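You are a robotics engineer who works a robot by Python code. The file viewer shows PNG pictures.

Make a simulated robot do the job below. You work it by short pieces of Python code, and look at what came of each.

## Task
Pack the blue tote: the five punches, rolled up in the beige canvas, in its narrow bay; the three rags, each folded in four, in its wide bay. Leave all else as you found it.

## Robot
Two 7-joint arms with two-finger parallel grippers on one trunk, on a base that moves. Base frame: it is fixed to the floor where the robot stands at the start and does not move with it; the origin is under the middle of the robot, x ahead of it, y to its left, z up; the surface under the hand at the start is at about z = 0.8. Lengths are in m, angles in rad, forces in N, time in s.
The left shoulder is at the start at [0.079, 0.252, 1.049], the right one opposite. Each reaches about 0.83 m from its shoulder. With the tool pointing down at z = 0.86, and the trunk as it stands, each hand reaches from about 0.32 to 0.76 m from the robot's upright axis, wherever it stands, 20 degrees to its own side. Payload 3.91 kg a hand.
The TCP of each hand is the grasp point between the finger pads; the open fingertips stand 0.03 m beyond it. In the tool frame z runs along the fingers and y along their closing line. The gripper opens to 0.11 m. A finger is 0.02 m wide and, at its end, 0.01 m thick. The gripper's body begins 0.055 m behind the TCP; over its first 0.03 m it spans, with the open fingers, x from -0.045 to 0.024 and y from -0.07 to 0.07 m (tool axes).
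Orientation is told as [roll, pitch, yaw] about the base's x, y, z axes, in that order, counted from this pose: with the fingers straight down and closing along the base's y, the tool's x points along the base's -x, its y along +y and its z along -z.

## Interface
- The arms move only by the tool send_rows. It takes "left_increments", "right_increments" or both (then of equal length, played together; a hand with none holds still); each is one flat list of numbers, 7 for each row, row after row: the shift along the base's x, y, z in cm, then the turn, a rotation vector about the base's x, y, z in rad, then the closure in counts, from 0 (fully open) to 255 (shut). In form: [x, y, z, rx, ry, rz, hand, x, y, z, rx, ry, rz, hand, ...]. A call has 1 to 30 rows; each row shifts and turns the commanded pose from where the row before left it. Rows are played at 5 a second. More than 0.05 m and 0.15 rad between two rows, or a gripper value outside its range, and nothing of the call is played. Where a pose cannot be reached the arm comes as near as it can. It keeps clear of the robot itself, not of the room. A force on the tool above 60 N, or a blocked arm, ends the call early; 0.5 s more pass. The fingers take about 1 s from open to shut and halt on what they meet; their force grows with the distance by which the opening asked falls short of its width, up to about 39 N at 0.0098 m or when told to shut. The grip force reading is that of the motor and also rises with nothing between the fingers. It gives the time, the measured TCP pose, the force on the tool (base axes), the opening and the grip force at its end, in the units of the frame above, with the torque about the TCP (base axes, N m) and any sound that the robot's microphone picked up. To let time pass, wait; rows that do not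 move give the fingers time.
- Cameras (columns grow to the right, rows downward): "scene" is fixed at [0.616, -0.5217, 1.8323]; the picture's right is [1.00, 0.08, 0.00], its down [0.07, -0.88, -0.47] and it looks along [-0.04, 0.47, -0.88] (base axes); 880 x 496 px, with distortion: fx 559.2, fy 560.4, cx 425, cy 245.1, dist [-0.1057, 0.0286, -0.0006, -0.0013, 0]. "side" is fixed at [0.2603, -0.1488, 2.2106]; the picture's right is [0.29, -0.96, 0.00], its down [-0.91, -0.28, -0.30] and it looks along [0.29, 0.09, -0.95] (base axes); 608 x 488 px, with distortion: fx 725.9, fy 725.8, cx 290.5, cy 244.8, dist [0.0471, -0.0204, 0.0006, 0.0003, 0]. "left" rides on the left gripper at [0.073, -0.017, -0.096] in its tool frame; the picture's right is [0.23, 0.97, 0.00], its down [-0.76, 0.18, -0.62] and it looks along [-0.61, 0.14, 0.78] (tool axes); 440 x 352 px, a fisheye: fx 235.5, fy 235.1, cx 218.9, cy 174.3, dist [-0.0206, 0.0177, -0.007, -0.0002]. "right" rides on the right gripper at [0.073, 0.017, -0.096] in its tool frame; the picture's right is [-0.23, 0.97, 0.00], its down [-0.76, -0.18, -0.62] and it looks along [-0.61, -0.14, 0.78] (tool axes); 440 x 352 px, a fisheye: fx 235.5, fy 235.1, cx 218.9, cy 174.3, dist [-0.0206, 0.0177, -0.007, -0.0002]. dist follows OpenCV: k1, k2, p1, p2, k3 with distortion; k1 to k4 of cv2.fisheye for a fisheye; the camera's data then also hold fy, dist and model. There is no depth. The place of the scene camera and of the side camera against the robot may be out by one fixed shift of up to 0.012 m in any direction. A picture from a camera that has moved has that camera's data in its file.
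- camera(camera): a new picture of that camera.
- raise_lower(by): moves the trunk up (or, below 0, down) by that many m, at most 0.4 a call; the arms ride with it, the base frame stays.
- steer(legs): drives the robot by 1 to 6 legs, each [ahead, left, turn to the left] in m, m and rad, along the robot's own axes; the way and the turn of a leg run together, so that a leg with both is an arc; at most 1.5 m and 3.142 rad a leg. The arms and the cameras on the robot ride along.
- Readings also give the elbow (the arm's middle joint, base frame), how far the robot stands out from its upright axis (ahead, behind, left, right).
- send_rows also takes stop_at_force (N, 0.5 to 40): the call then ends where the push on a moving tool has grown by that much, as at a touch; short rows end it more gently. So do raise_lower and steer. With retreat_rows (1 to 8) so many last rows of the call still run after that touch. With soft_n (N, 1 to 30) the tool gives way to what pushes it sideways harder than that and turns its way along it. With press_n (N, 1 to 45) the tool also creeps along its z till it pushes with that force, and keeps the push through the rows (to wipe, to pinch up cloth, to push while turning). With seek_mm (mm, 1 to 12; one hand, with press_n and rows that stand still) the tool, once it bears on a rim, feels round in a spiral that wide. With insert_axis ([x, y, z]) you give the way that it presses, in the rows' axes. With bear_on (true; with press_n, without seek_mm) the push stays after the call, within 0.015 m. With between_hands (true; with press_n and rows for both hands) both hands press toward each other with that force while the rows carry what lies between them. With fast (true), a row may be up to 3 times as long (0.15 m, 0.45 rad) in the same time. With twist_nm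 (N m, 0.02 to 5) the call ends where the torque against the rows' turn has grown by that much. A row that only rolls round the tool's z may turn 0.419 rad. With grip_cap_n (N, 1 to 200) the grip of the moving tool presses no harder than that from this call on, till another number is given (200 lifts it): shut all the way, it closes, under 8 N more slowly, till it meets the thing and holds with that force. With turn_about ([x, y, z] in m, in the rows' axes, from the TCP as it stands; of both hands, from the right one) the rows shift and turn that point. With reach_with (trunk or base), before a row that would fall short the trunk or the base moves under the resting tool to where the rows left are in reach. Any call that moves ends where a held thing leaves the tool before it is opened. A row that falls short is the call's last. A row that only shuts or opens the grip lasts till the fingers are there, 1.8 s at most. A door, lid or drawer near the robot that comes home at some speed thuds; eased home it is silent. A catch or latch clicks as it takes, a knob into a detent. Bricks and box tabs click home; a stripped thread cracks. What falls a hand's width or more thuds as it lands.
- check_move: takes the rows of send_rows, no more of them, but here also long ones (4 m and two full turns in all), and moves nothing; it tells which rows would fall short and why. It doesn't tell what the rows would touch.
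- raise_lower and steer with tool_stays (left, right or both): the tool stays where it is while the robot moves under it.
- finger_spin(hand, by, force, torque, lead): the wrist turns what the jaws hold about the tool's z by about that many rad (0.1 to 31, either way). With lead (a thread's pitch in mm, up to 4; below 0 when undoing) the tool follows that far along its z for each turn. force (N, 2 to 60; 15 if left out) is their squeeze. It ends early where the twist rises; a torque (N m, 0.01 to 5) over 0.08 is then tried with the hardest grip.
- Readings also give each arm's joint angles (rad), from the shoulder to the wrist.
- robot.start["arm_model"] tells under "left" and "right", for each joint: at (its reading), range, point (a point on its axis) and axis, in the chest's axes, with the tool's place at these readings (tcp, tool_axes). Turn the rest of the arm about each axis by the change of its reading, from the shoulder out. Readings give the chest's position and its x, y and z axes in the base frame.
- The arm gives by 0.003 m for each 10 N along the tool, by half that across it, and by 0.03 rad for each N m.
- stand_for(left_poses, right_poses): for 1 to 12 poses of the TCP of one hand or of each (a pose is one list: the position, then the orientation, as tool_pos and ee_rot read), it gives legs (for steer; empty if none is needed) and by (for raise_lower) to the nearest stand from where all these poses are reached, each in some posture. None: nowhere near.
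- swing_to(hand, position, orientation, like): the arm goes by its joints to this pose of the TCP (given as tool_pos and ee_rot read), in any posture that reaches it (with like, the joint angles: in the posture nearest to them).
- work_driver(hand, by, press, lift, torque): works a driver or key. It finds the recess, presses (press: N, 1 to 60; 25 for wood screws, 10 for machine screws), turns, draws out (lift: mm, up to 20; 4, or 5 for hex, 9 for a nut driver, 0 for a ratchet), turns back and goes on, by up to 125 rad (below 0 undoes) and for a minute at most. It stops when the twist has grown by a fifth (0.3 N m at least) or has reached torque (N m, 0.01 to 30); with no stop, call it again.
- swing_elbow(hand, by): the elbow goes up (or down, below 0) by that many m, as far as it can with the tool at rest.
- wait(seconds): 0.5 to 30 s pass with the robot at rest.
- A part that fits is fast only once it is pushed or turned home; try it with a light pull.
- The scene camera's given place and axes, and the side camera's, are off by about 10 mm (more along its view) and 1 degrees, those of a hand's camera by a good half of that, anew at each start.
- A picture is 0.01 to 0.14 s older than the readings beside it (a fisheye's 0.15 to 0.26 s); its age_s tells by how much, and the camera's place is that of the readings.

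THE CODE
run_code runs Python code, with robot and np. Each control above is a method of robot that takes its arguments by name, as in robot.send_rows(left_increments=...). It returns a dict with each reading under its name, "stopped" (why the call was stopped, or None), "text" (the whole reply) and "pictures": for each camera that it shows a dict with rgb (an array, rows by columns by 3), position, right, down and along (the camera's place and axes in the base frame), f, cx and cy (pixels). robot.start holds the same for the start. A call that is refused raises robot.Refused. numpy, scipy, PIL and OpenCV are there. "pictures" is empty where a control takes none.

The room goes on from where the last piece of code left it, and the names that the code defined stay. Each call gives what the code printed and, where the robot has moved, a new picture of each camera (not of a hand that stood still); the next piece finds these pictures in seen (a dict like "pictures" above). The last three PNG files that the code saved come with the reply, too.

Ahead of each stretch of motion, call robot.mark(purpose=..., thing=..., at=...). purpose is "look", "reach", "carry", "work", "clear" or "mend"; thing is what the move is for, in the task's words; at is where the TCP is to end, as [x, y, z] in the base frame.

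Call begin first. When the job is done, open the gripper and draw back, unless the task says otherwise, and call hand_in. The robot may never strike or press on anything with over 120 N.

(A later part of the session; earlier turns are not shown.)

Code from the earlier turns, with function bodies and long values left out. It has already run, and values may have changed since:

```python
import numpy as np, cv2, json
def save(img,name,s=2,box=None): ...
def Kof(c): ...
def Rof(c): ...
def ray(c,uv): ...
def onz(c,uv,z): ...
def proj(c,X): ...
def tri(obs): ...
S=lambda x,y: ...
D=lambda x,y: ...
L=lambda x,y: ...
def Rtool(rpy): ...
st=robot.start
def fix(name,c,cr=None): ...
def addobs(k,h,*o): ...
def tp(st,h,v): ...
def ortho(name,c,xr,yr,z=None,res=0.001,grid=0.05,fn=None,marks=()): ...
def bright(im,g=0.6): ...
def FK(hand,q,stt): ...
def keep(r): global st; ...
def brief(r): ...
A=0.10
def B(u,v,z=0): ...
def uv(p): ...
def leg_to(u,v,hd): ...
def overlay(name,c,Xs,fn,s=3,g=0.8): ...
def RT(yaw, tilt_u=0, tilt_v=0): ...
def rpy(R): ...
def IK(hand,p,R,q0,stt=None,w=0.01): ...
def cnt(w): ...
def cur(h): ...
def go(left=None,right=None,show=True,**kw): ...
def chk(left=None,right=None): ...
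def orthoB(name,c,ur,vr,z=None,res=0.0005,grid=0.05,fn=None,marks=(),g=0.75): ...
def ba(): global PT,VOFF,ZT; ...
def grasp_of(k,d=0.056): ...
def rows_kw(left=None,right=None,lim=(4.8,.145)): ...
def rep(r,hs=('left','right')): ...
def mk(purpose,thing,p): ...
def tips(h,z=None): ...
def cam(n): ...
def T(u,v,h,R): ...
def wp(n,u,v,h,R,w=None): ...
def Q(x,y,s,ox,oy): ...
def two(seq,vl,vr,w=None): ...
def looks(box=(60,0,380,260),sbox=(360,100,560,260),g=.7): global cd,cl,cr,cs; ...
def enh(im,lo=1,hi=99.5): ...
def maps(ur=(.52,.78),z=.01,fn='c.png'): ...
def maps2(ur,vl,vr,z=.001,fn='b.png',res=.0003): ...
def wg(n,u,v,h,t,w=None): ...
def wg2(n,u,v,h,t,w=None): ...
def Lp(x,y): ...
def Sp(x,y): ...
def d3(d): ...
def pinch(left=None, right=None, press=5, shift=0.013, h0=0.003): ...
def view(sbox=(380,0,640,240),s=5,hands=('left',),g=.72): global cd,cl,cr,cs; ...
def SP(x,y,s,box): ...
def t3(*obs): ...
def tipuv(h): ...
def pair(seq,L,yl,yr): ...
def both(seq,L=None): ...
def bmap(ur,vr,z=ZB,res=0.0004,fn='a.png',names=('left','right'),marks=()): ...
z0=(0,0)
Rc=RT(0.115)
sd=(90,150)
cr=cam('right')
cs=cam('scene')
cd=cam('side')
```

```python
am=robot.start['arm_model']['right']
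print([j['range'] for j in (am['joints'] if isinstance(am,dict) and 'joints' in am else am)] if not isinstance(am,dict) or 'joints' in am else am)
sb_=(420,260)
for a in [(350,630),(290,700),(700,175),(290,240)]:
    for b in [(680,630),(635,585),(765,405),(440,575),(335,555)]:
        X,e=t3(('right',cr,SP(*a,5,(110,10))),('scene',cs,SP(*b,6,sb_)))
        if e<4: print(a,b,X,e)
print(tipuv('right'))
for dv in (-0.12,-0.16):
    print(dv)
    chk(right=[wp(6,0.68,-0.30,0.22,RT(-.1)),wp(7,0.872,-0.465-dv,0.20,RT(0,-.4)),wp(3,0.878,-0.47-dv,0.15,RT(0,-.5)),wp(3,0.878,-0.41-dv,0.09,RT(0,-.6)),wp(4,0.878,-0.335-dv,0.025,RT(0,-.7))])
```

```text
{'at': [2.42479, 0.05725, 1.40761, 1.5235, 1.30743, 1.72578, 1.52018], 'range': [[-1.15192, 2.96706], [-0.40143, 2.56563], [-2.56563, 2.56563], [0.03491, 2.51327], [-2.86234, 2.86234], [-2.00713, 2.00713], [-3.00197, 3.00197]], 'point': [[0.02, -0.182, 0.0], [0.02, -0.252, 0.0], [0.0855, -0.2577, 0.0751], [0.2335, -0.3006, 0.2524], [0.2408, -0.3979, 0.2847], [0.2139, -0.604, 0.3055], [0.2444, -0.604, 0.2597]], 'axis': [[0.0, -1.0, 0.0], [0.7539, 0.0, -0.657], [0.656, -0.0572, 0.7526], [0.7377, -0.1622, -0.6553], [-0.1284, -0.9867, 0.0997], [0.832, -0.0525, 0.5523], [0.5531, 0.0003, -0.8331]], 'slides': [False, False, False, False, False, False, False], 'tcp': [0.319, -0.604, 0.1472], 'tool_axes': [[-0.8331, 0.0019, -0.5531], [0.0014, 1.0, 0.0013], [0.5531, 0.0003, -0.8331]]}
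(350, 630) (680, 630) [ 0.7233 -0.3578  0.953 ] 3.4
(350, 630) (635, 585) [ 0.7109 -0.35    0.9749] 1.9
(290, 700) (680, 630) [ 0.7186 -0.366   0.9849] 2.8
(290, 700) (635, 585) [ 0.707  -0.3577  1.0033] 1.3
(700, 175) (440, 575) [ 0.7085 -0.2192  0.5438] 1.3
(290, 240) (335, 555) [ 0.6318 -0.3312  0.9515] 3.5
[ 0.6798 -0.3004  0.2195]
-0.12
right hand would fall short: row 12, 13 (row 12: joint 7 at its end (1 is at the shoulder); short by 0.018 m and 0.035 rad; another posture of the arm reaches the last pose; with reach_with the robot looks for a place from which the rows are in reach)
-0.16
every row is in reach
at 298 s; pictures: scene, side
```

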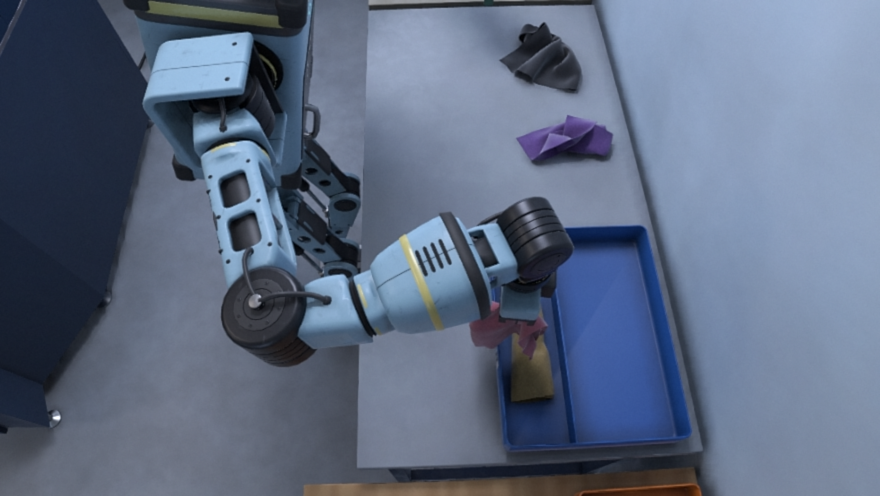

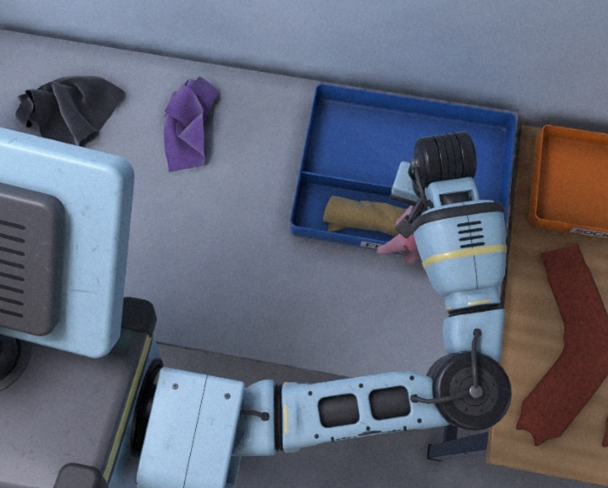

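```python
pth=[wp(5,0.60,-0.14,0.185,RT(-0.05,-0.1)),wp(3,0.59,-0.04,0.135,RT(0,-0.3)),wp(3,0.59,0.06,0.08,RT(0,-0.5)),wp(4,0.59,0.16,0.022,RT(0,-0.65))]
chk(right=pth)
mk('mend','the pink rag',pth[-1][1])
r=go(right=pth)
cl=cam('left');cr=cam('right');cs=cam('scene');cd=cam('side')
save(bright(cs['rgb'],.7),'a.png',6,box=(370,90,550,250))
save(bright(cd['rgb'],.7),'b.png',7,box=(110,180,270,330))
save(bright(cr['rgb'],.7),'c.png',3)
```

```text
every row is in reach
t 301.1 stopped: None
  right uvz [0.59   0.1787 0.8979] rpy [-0.647, 0.004, 0.099] w 0.0031 gf 16.9 F [-0.3, -1.0, 0.2] T [0.15, -0.01, 0.04] q [1.693, -0.127, -2.054, 1.567, -1.569, 1.74, -1.41]
at 301 s; pictures: scene, right, side, a.png, b.png, c.png
```

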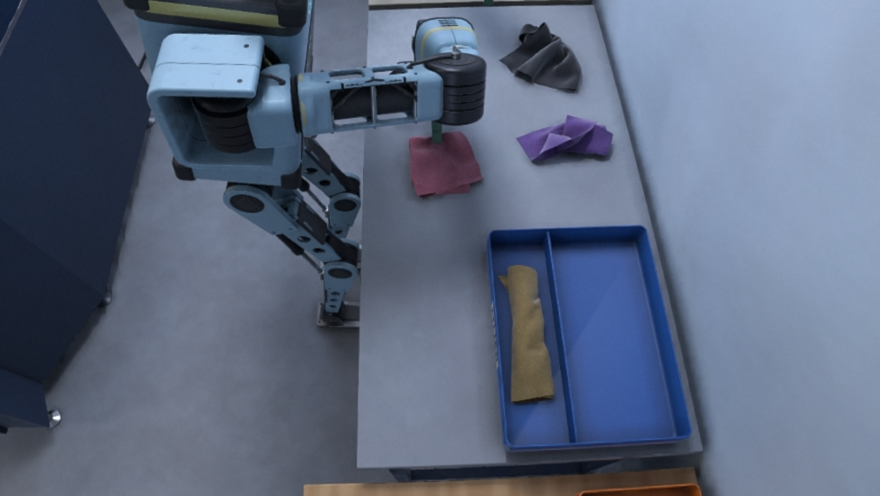

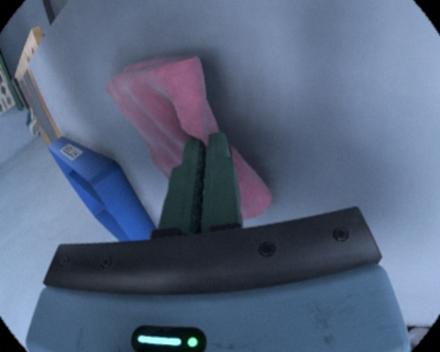

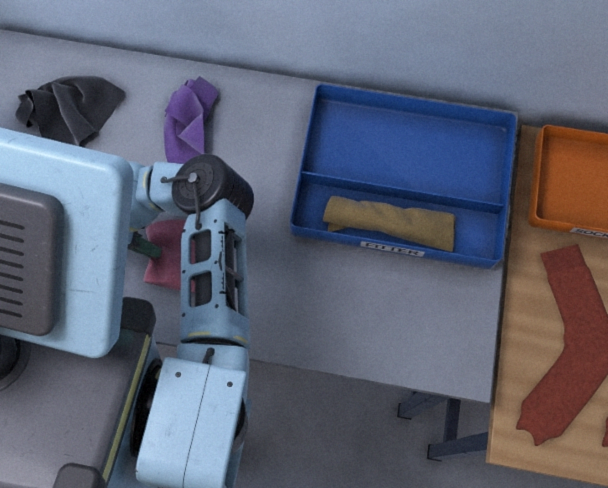

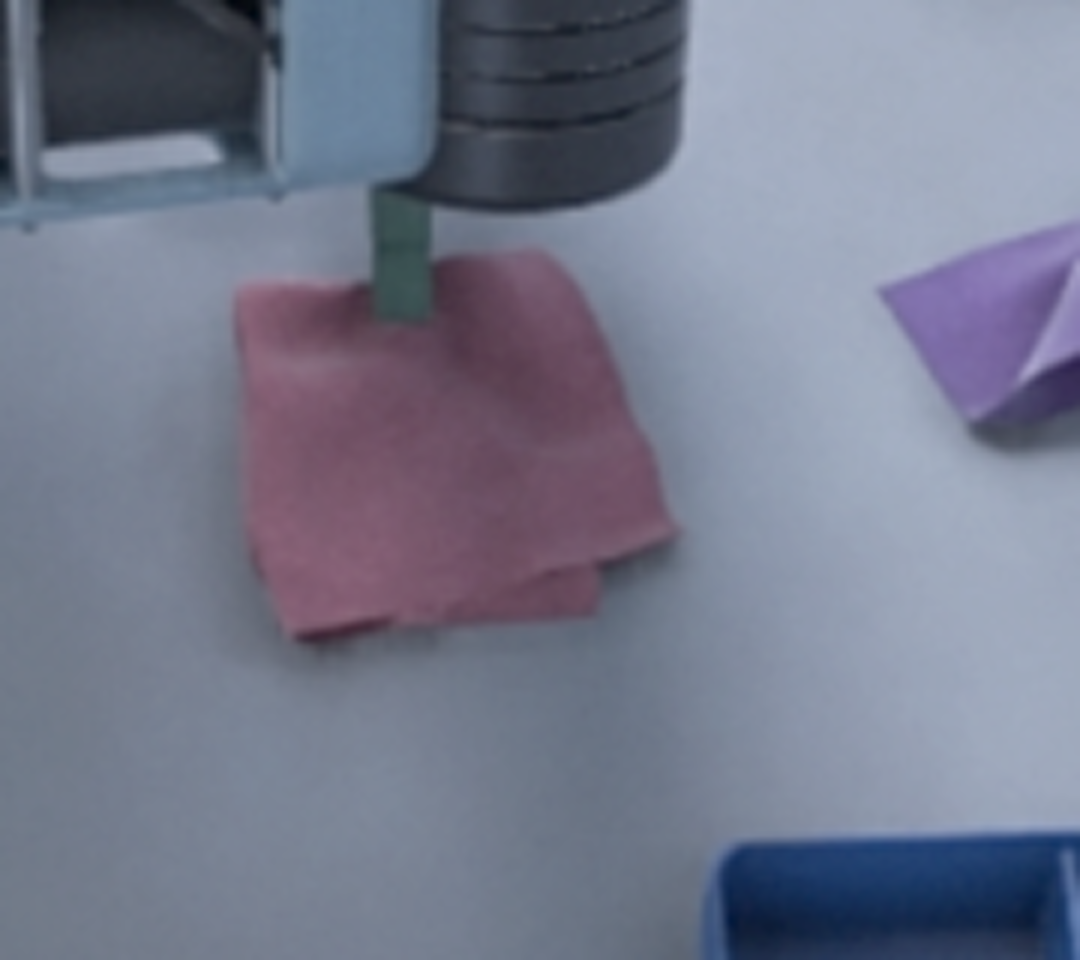

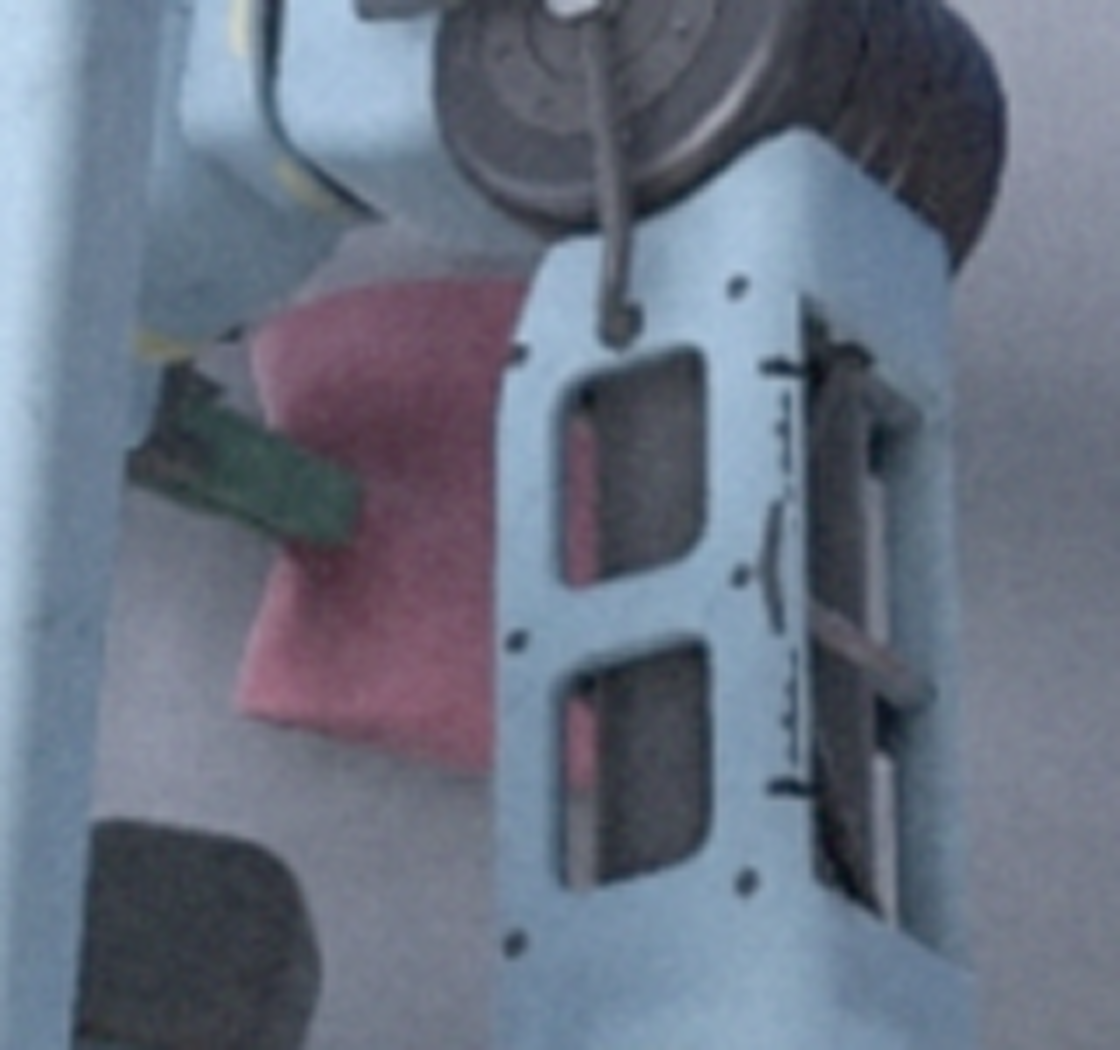

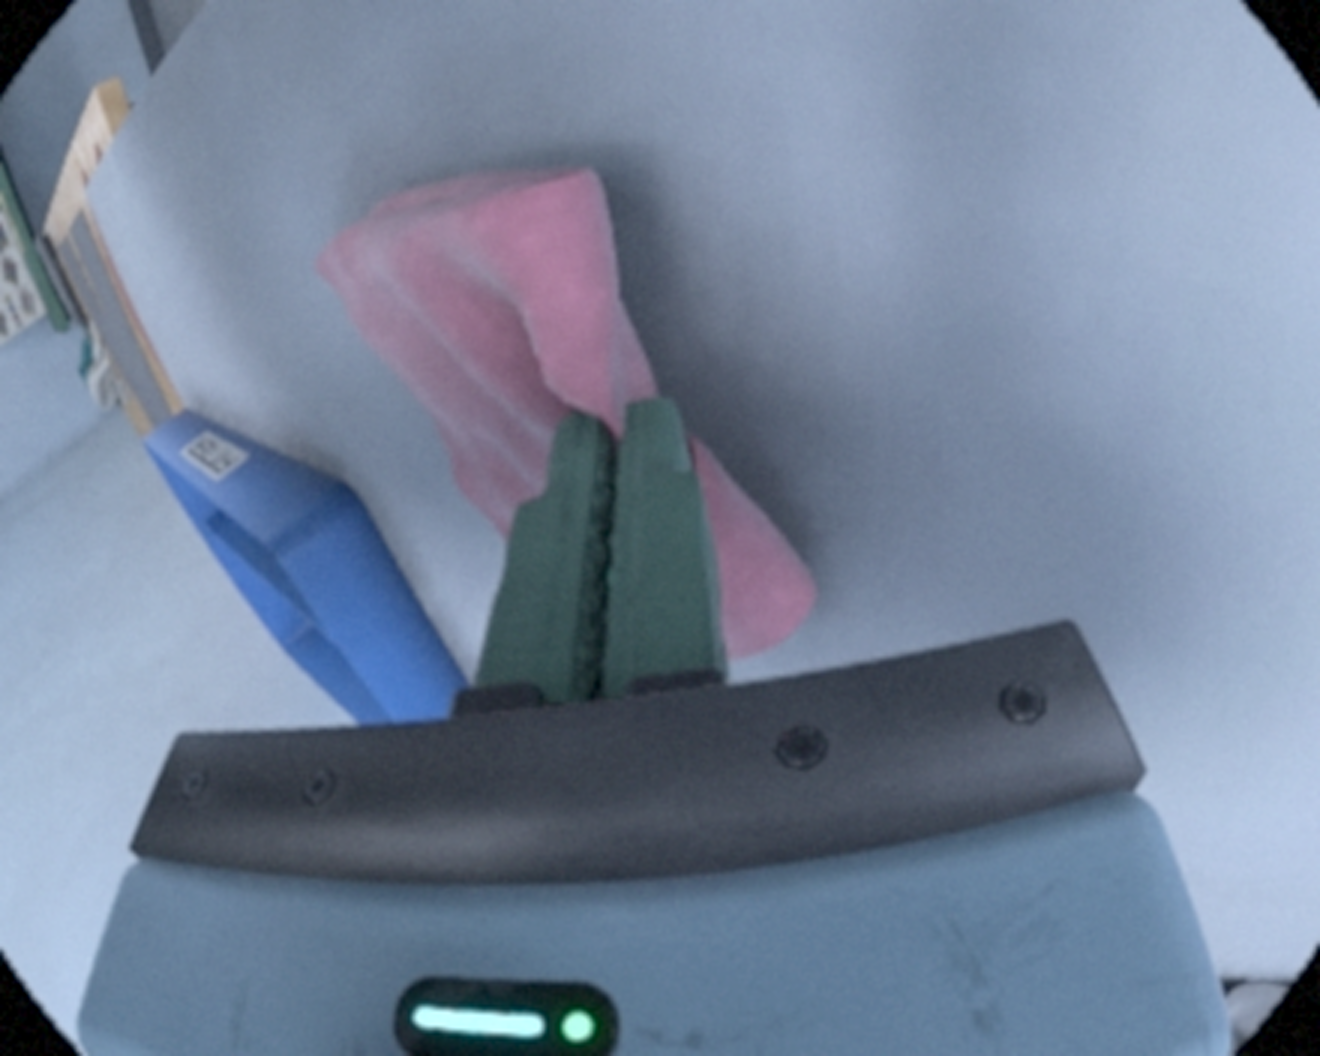

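```python
orthoB('scene',cs,(0.50,0.72),(0.0,0.24),z=0.856,res=0.0002,grid=0.02,fn='a.png',g=.65)
save(bright(cam('left')['rgb'],.7),'b.png',3)
print(t3(('right',cr,SP(318,262,3,z0)),('scene',cs,SP(293,635,6,(370,90)))),t3(('right',cr,SP(595,172,3,z0)),('scene',cs,SP(240,288,6,(370,90)))),t3(('right',cr,SP(812,600,3,z0)),('scene',cs,SP(535,250,6,(370,90)))))
```

```text
(array([0.5456, 0.0312, 0.8656]), np.float64(1.0)) (array([0.5297, 0.1746, 0.8766]), np.float64(4.7)) (array([0.6346, 0.1964, 0.8641]), np.float64(3.6))
at 301 s; pictures: a.png, b.png
```

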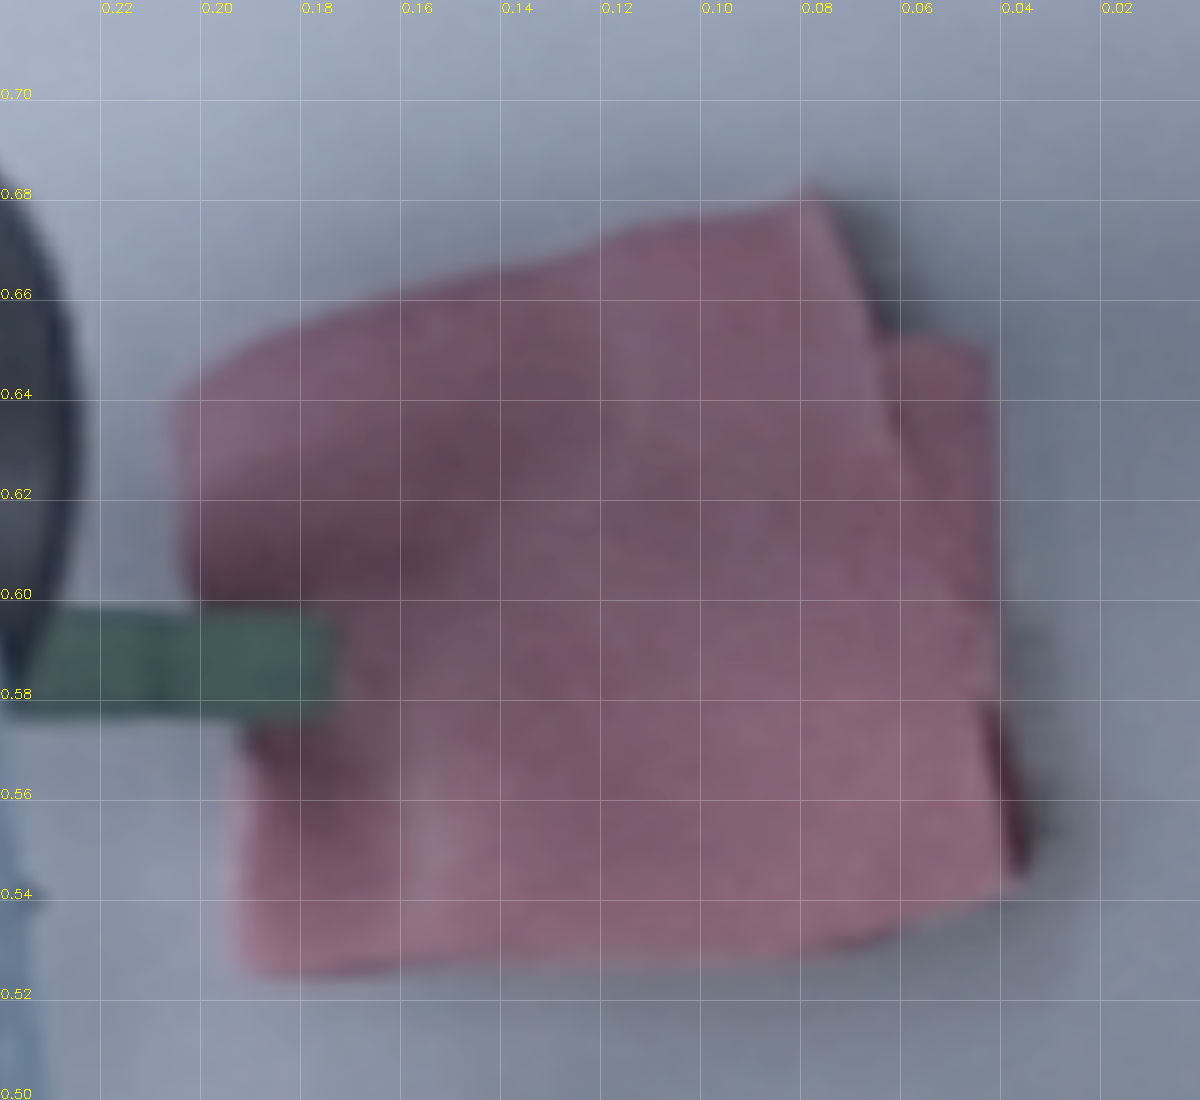

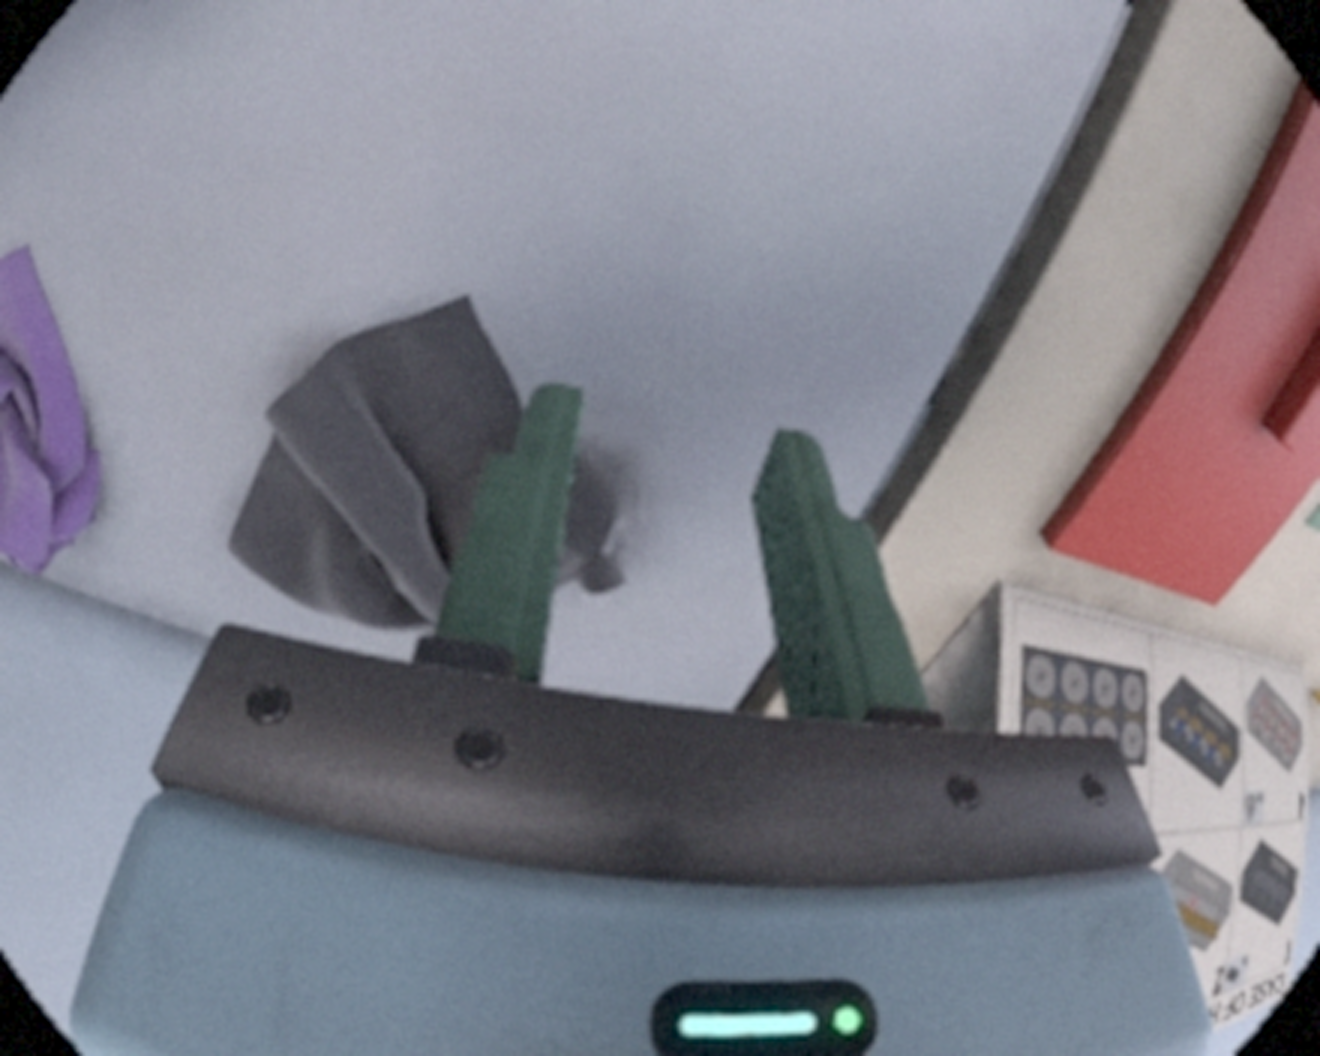

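```python
dv=-0.283
lift=[wp(3,0.60,0.135,0.09,RT(0,-0.45)),wp(3,0.66,0.11,0.175,RT(0,-0.2)),wp(4,0.80,0.11,0.21,RT(0,0))]
def lay(vend,u=0.876,tilt=.25,hend=0.03,dv=0):
    return [wp(4,u,vend+0.225-dv,0.17,RT(0,0)),wp(2,u,vend+0.185-dv,0.135,RT(0,.1)),wp(3,u,vend+0.095-dv,0.08,RT(0,tilt*.8)),wp(4,u,vend-dv,hend,RT(0,tilt))]
chk(right=lift+lay(-0.415,dv=dv))
c=fix('scene',cs)
print('rim right',[uv(onz(c,np.array(p),0.907)).round(3) for p in [(600,441),(660,438)]],'rim left',[uv(onz(c,np.array(p),0.907)).round(3) for p in [(570,228.5),(630,226.5)]])
mk('carry','the pink rag',T(0.876,-0.415,0.03,RT(0,.25)))
r=go(right=lift)
r=keep(robot.steer(legs=[leg_to(0.268,-0.08,A)])); rep(r)
print(uv(np.r_[st['robot x, y, heading'][:2],0]),st['robot x, y, heading'])
if r['stopped'] is None:
    r=go(right=lay(-0.412,hend=0.035))
cl=cam('left');cr=cam('right');cs=cam('scene');cd=cam('side')
save(bright(cs['rgb'],.7),'a.png',5,box=(520,260,720,460))
save(bright(cd['rgb'],.7),'b.png',6,box=(350,80,540,230))
save(bright(cr['rgb'],.7),'c.png',3)
```

```text
right hand would fall short: row 23 (row 23: joint 7 at its end (1 is at the shoulder); short by 0.008 m and 0.0 rad; another posture of the arm reaches the last pose; with reach_with the robot looks for a place from which the rows are in reach)
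rim right [array([ 0.835, -0.474,  0.907]), array([ 0.936, -0.474,  0.907])] rim left [array([ 0.837, -0.078,  0.907]), array([ 0.956, -0.077,  0.907])]
t 303.6 stopped: None
  right uvz [0.7995 0.1101 1.0928] rpy [-0.003, -0.002, 0.107] w 0.0031 gf 17.1 F [-0.2, -0.2, 0.5] T [0.01, 0.0, 0.0] q [1.937, 0.339, -1.656, 1.339, -1.436, 1.567, -2.15]
t 306.9 stopped: None
  left uvz [0.7126 0.2149 1.012 ] rpy [0.002, -0.004, 0.206] w 0.0398 gf 0.0 F [-0.1, 0.3, -0.2] T [-0.03, 0.0, 0.0] q [2.112, 0.925, -2.093, 1.868, -1.468, 1.264, -2.162]
  right uvz [ 0.8021 -0.175   1.0924] rpy [-0.005, -0.002, 0.107] w 0.0031 gf 17.3 F [-0.2, -0.3, -0.3] T [0.01, -0.01, 0.01] q [1.937, 0.339, -1.656, 1.339, -1.436, 1.567, -2.149]
[ 0.2634 -0.0851  0.    ] [0.2706, -0.0584, 0.109]
t 310.2 stopped: None
  right uvz [ 0.8756 -0.42    0.9162] rpy [0.248, 0.0, 0.102] w 0.0031 gf 16.9 F [-0.5, 0.1, 0.2] T [-0.04, -0.06, -0.01] q [1.517, 0.579, -1.438, 0.757, -1.466, 1.349, -3.012]
at 310 s; pictures: scene, right, left, side, a.png, b.png, c.png
```

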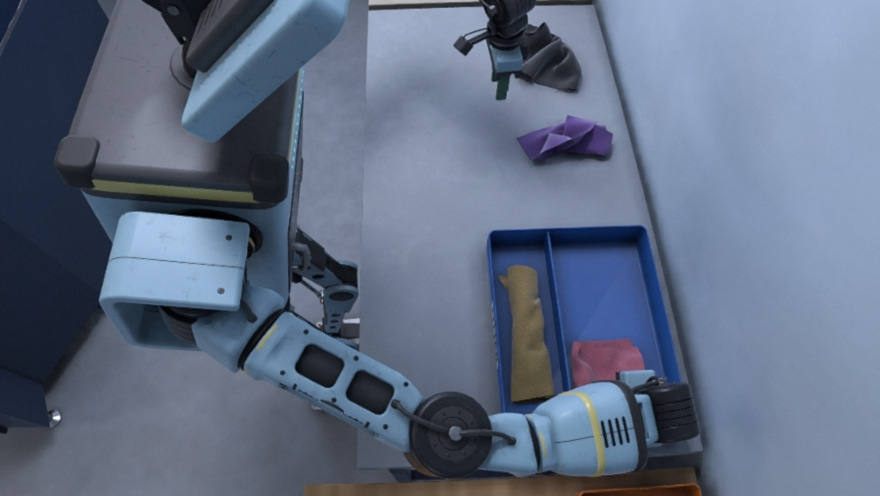

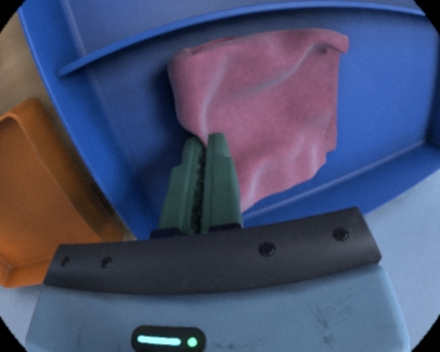

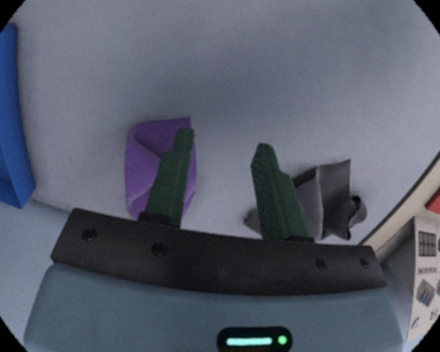

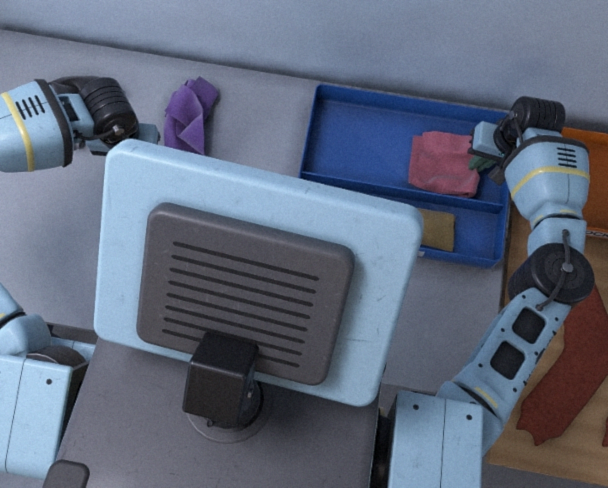

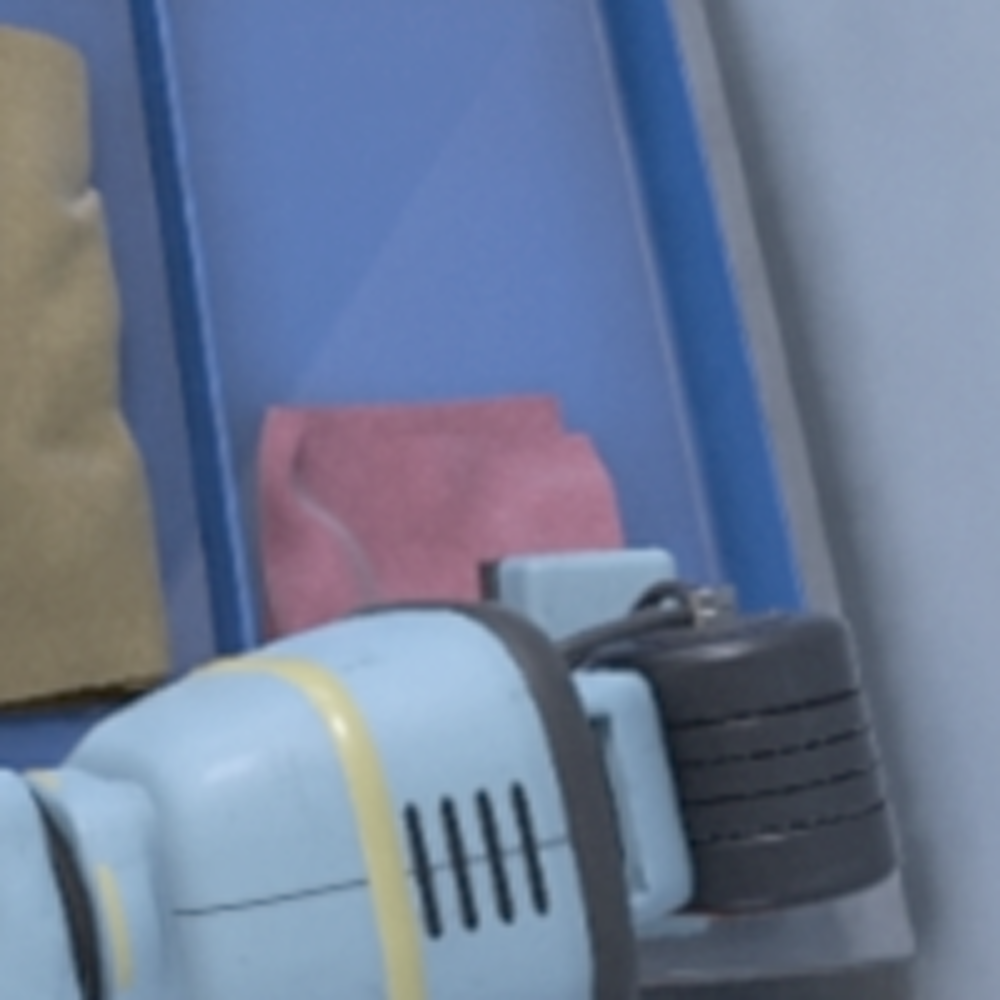

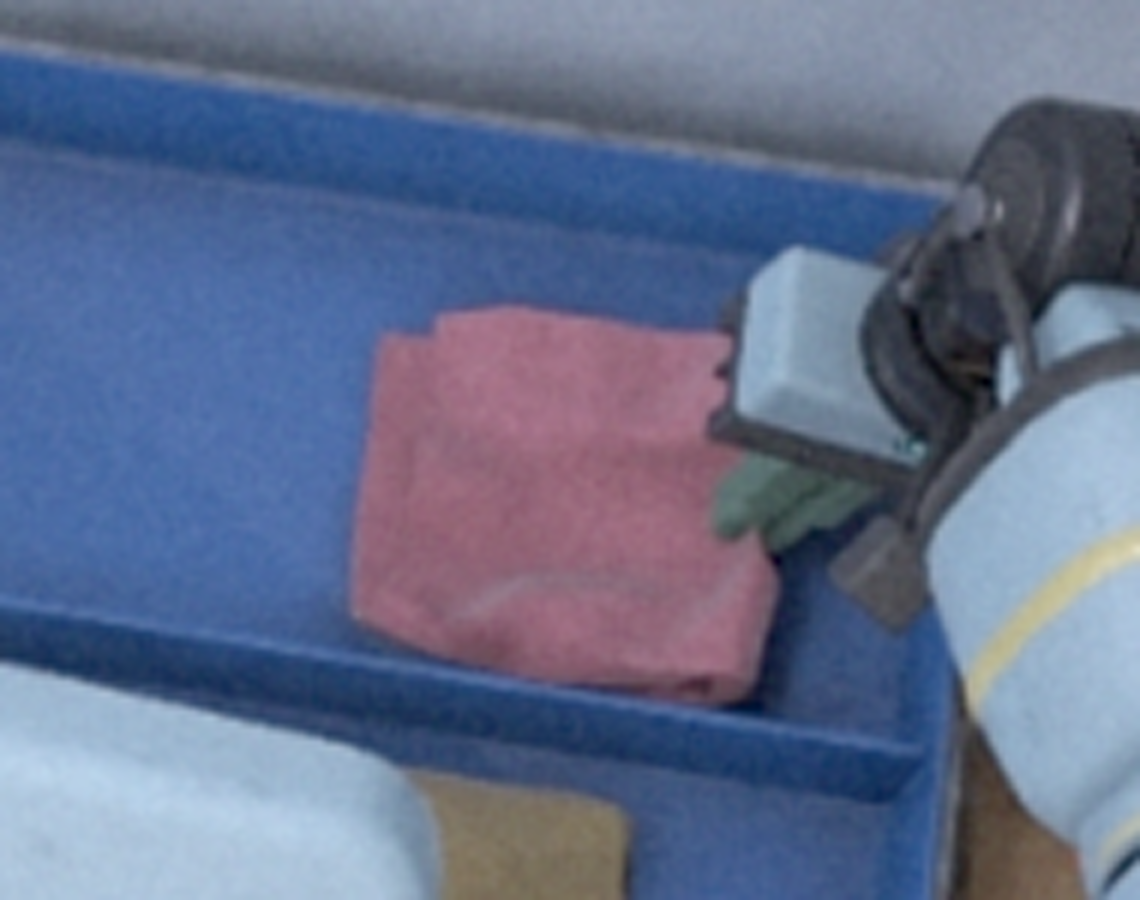

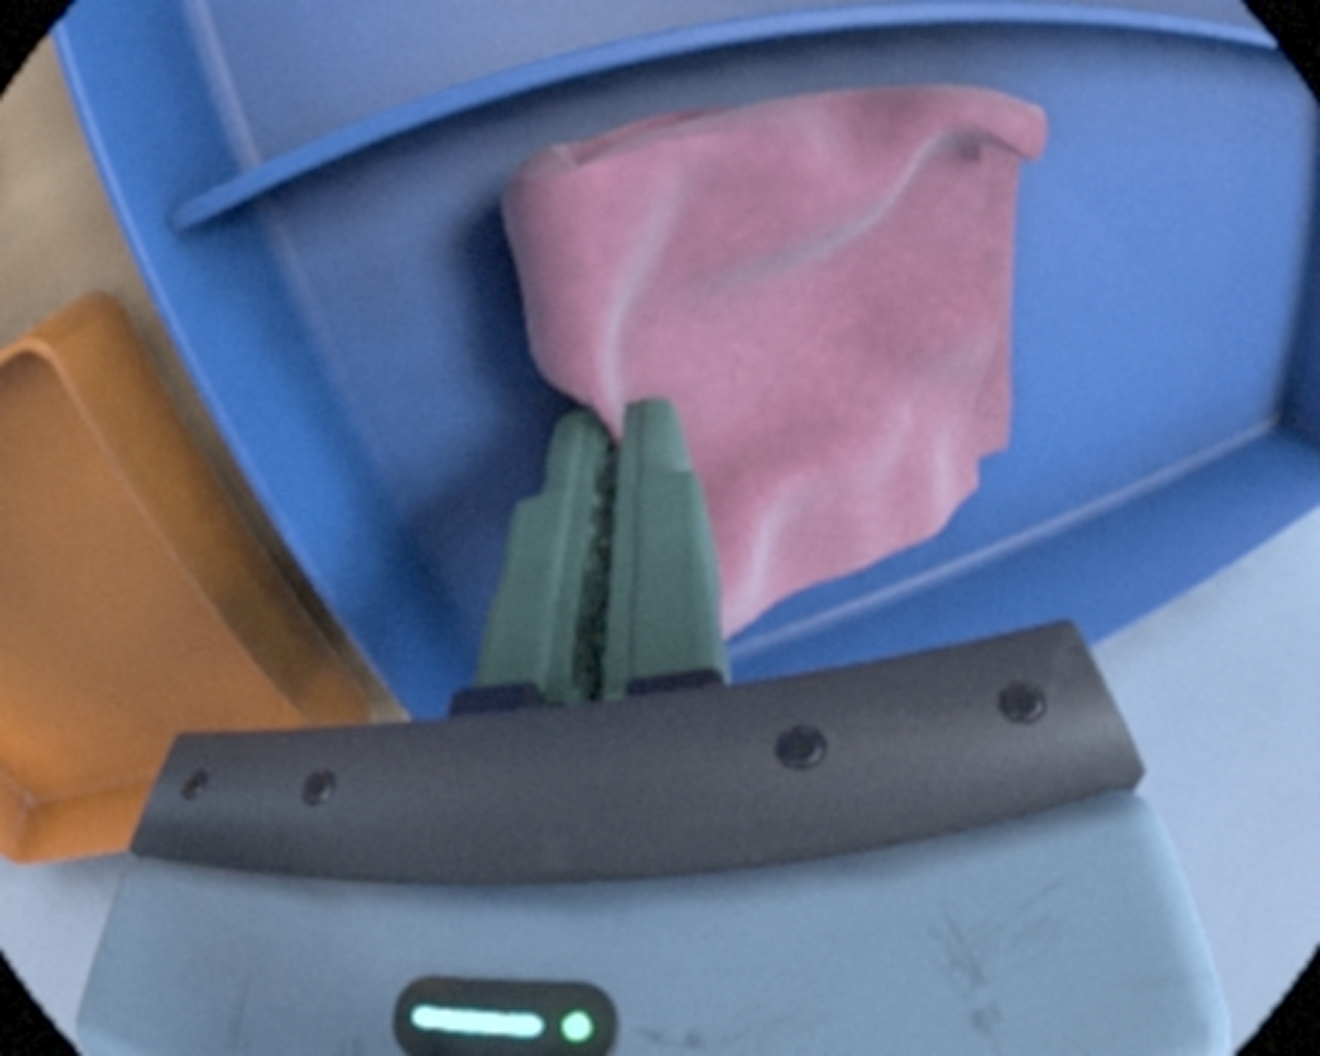

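```python
Re=RT(-0.06,0.15)
p1=[wp(3,0.878,-0.429,0.024,Re)]
p2=[wp(2,0.878,-0.428,0.024,Re,0.022),wp(1,0.878,-0.427,0.03,Re,0.024),wp(3,0.876,-0.425,0.085,Re,0.026),wp(4,0.84,-0.37,0.13,RT(-0.2),0.034)]
chk(right=p1+p2)
r=go(right=p1)
mk('clear','the pink rag',p2[-1][1])
r=go(right=p2)
cl=cam('left');cr=cam('right');cs=cam('scene');cd=cam('side')
save(bright(cs['rgb'],.7),'a.png',5,box=(520,260,720,460))
save(bright(cl['rgb'],.7),'b.png',4,box=(60,70,400,270))
save(bright(cr['rgb'],.7),'c.png',3)
```

```text
every row is in reach
t 311.2 stopped: None
  right uvz [ 0.8783 -0.4336  0.9054] rpy [0.152, 0.007, 0.036] w 0.0031 gf 17.3 F [-0.1, 0.3, 0.5] T [-0.04, 0.02, 0.03] q [1.524, 0.559, -1.482, 0.728, -1.529, 1.333, -2.936]
t 313.8 stopped: None
  right uvz [ 0.8402 -0.3703  1.0125] rpy [-0.002, 0.0, -0.099] w 0.0351 gf 0.1 F [-0.1, -0.1, 0.4] T [0.02, -0.01, 0.01] q [1.71, 0.667, -1.531, 1.255, -1.632, 1.539, -2.347]
at 314 s; pictures: scene, right, side, a.png, b.png, c.png
```

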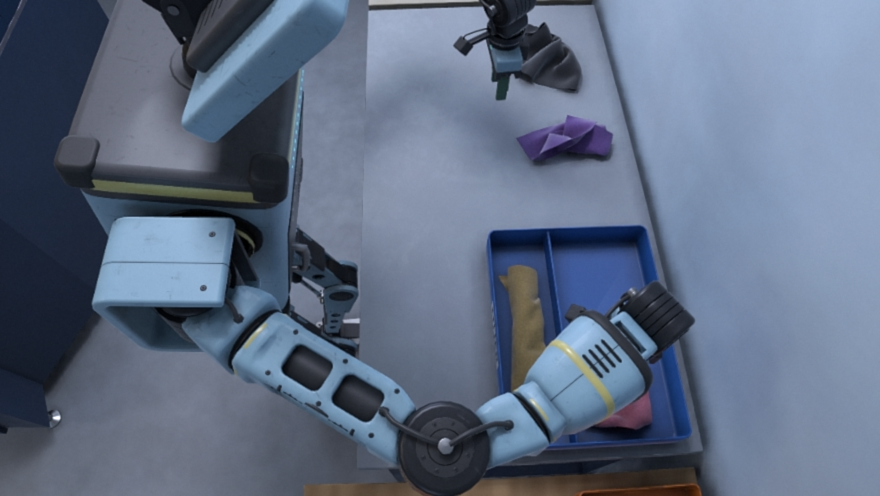

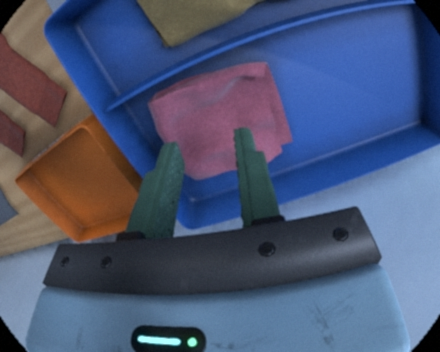

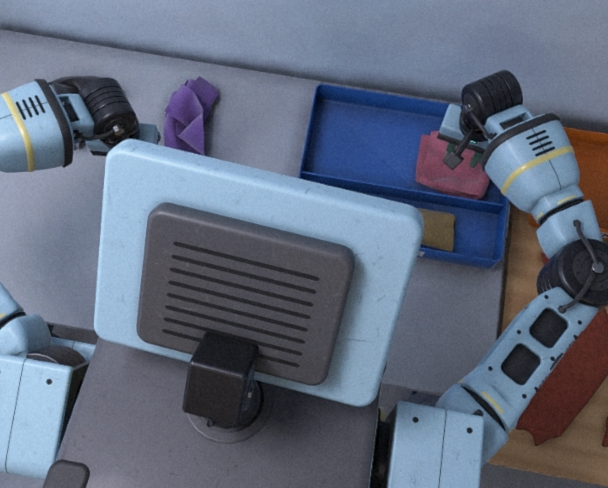

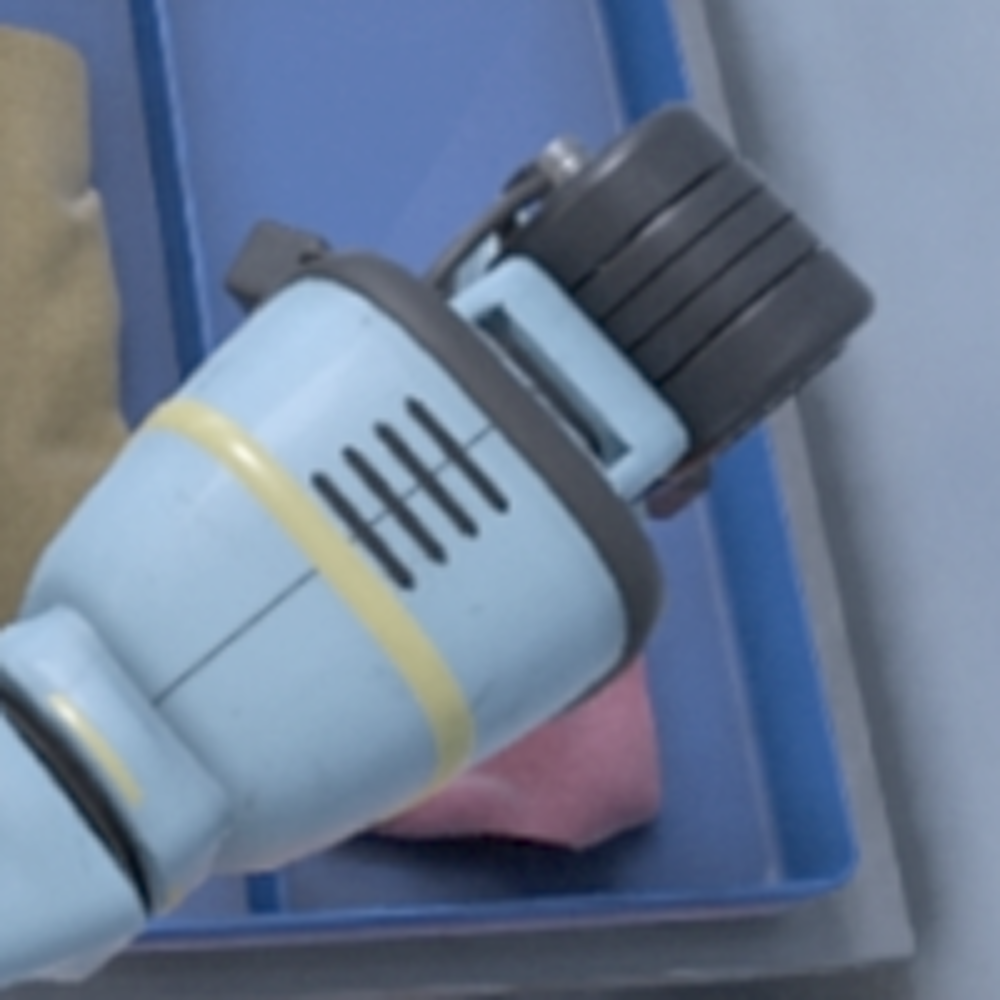

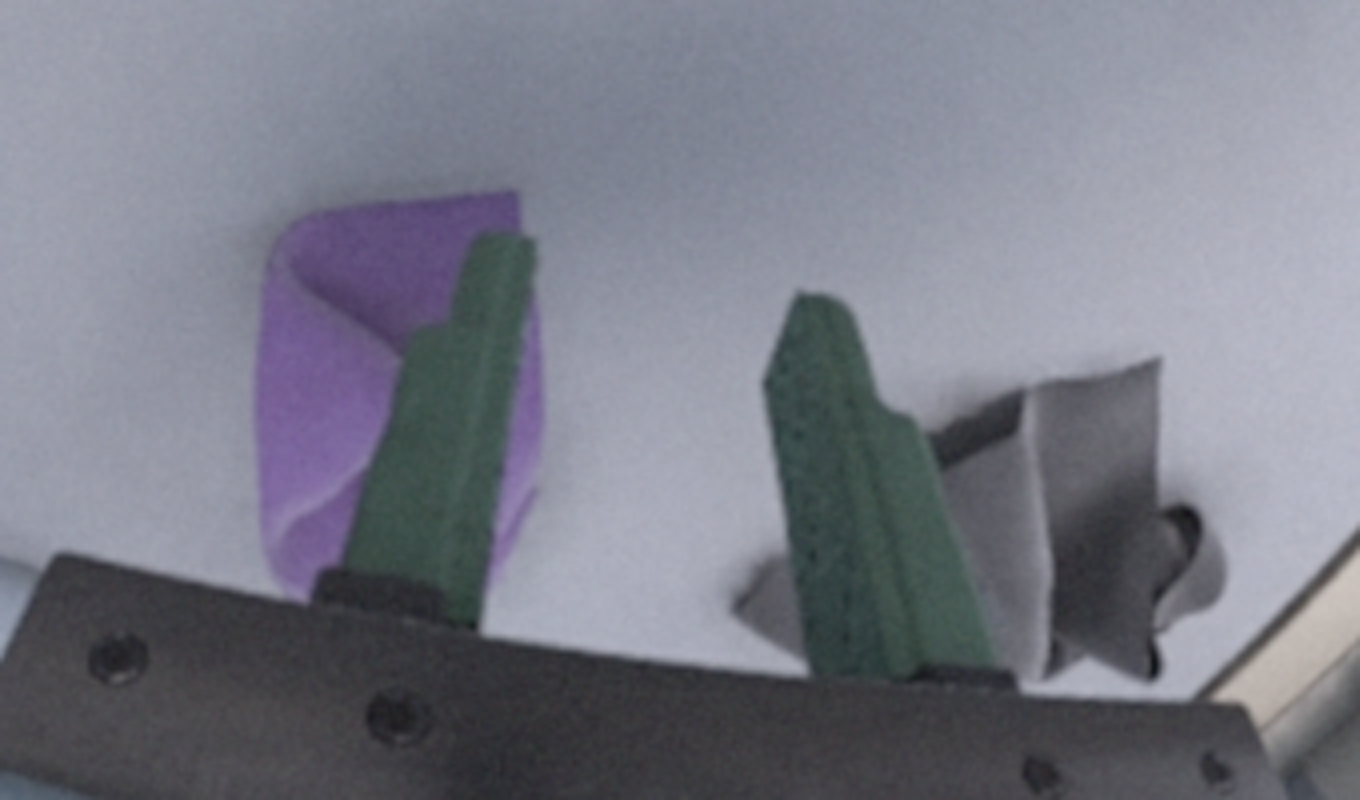

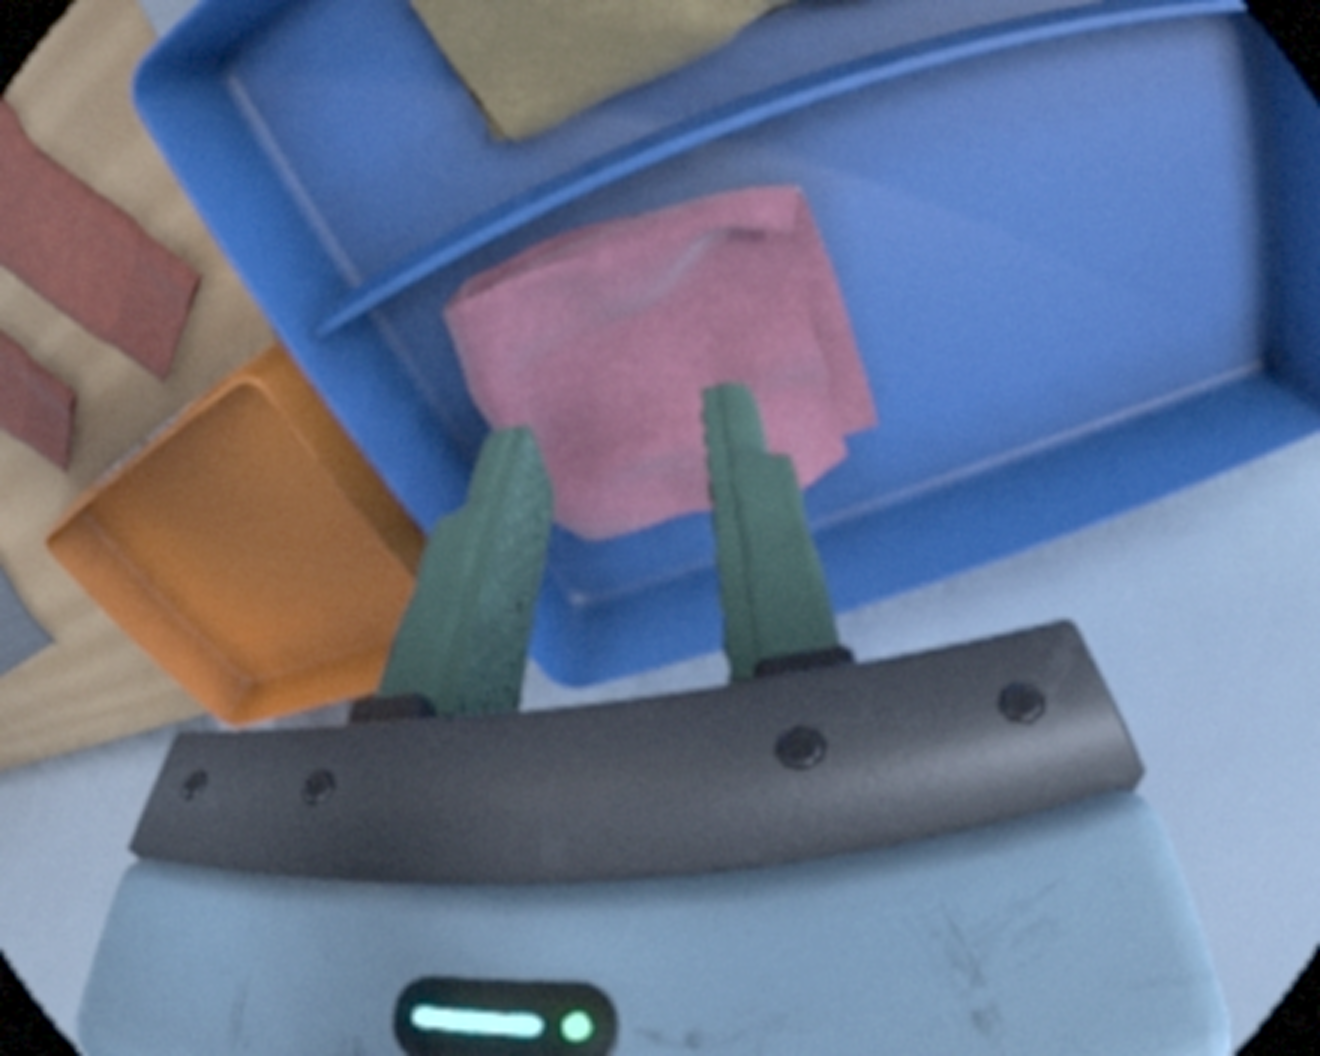

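```python
save(bright(cs['rgb'],.8),'a.png',12,box=(510,105,625,175))
save(bright(cd['rgb'],.8),'b.png',12,box=(150,65,235,160))
save(bright(cl['rgb'],.6),'c.png',9,box=(110,105,220,230))
```

```text
at 314 s; pictures: a.png, b.png, c.png
```

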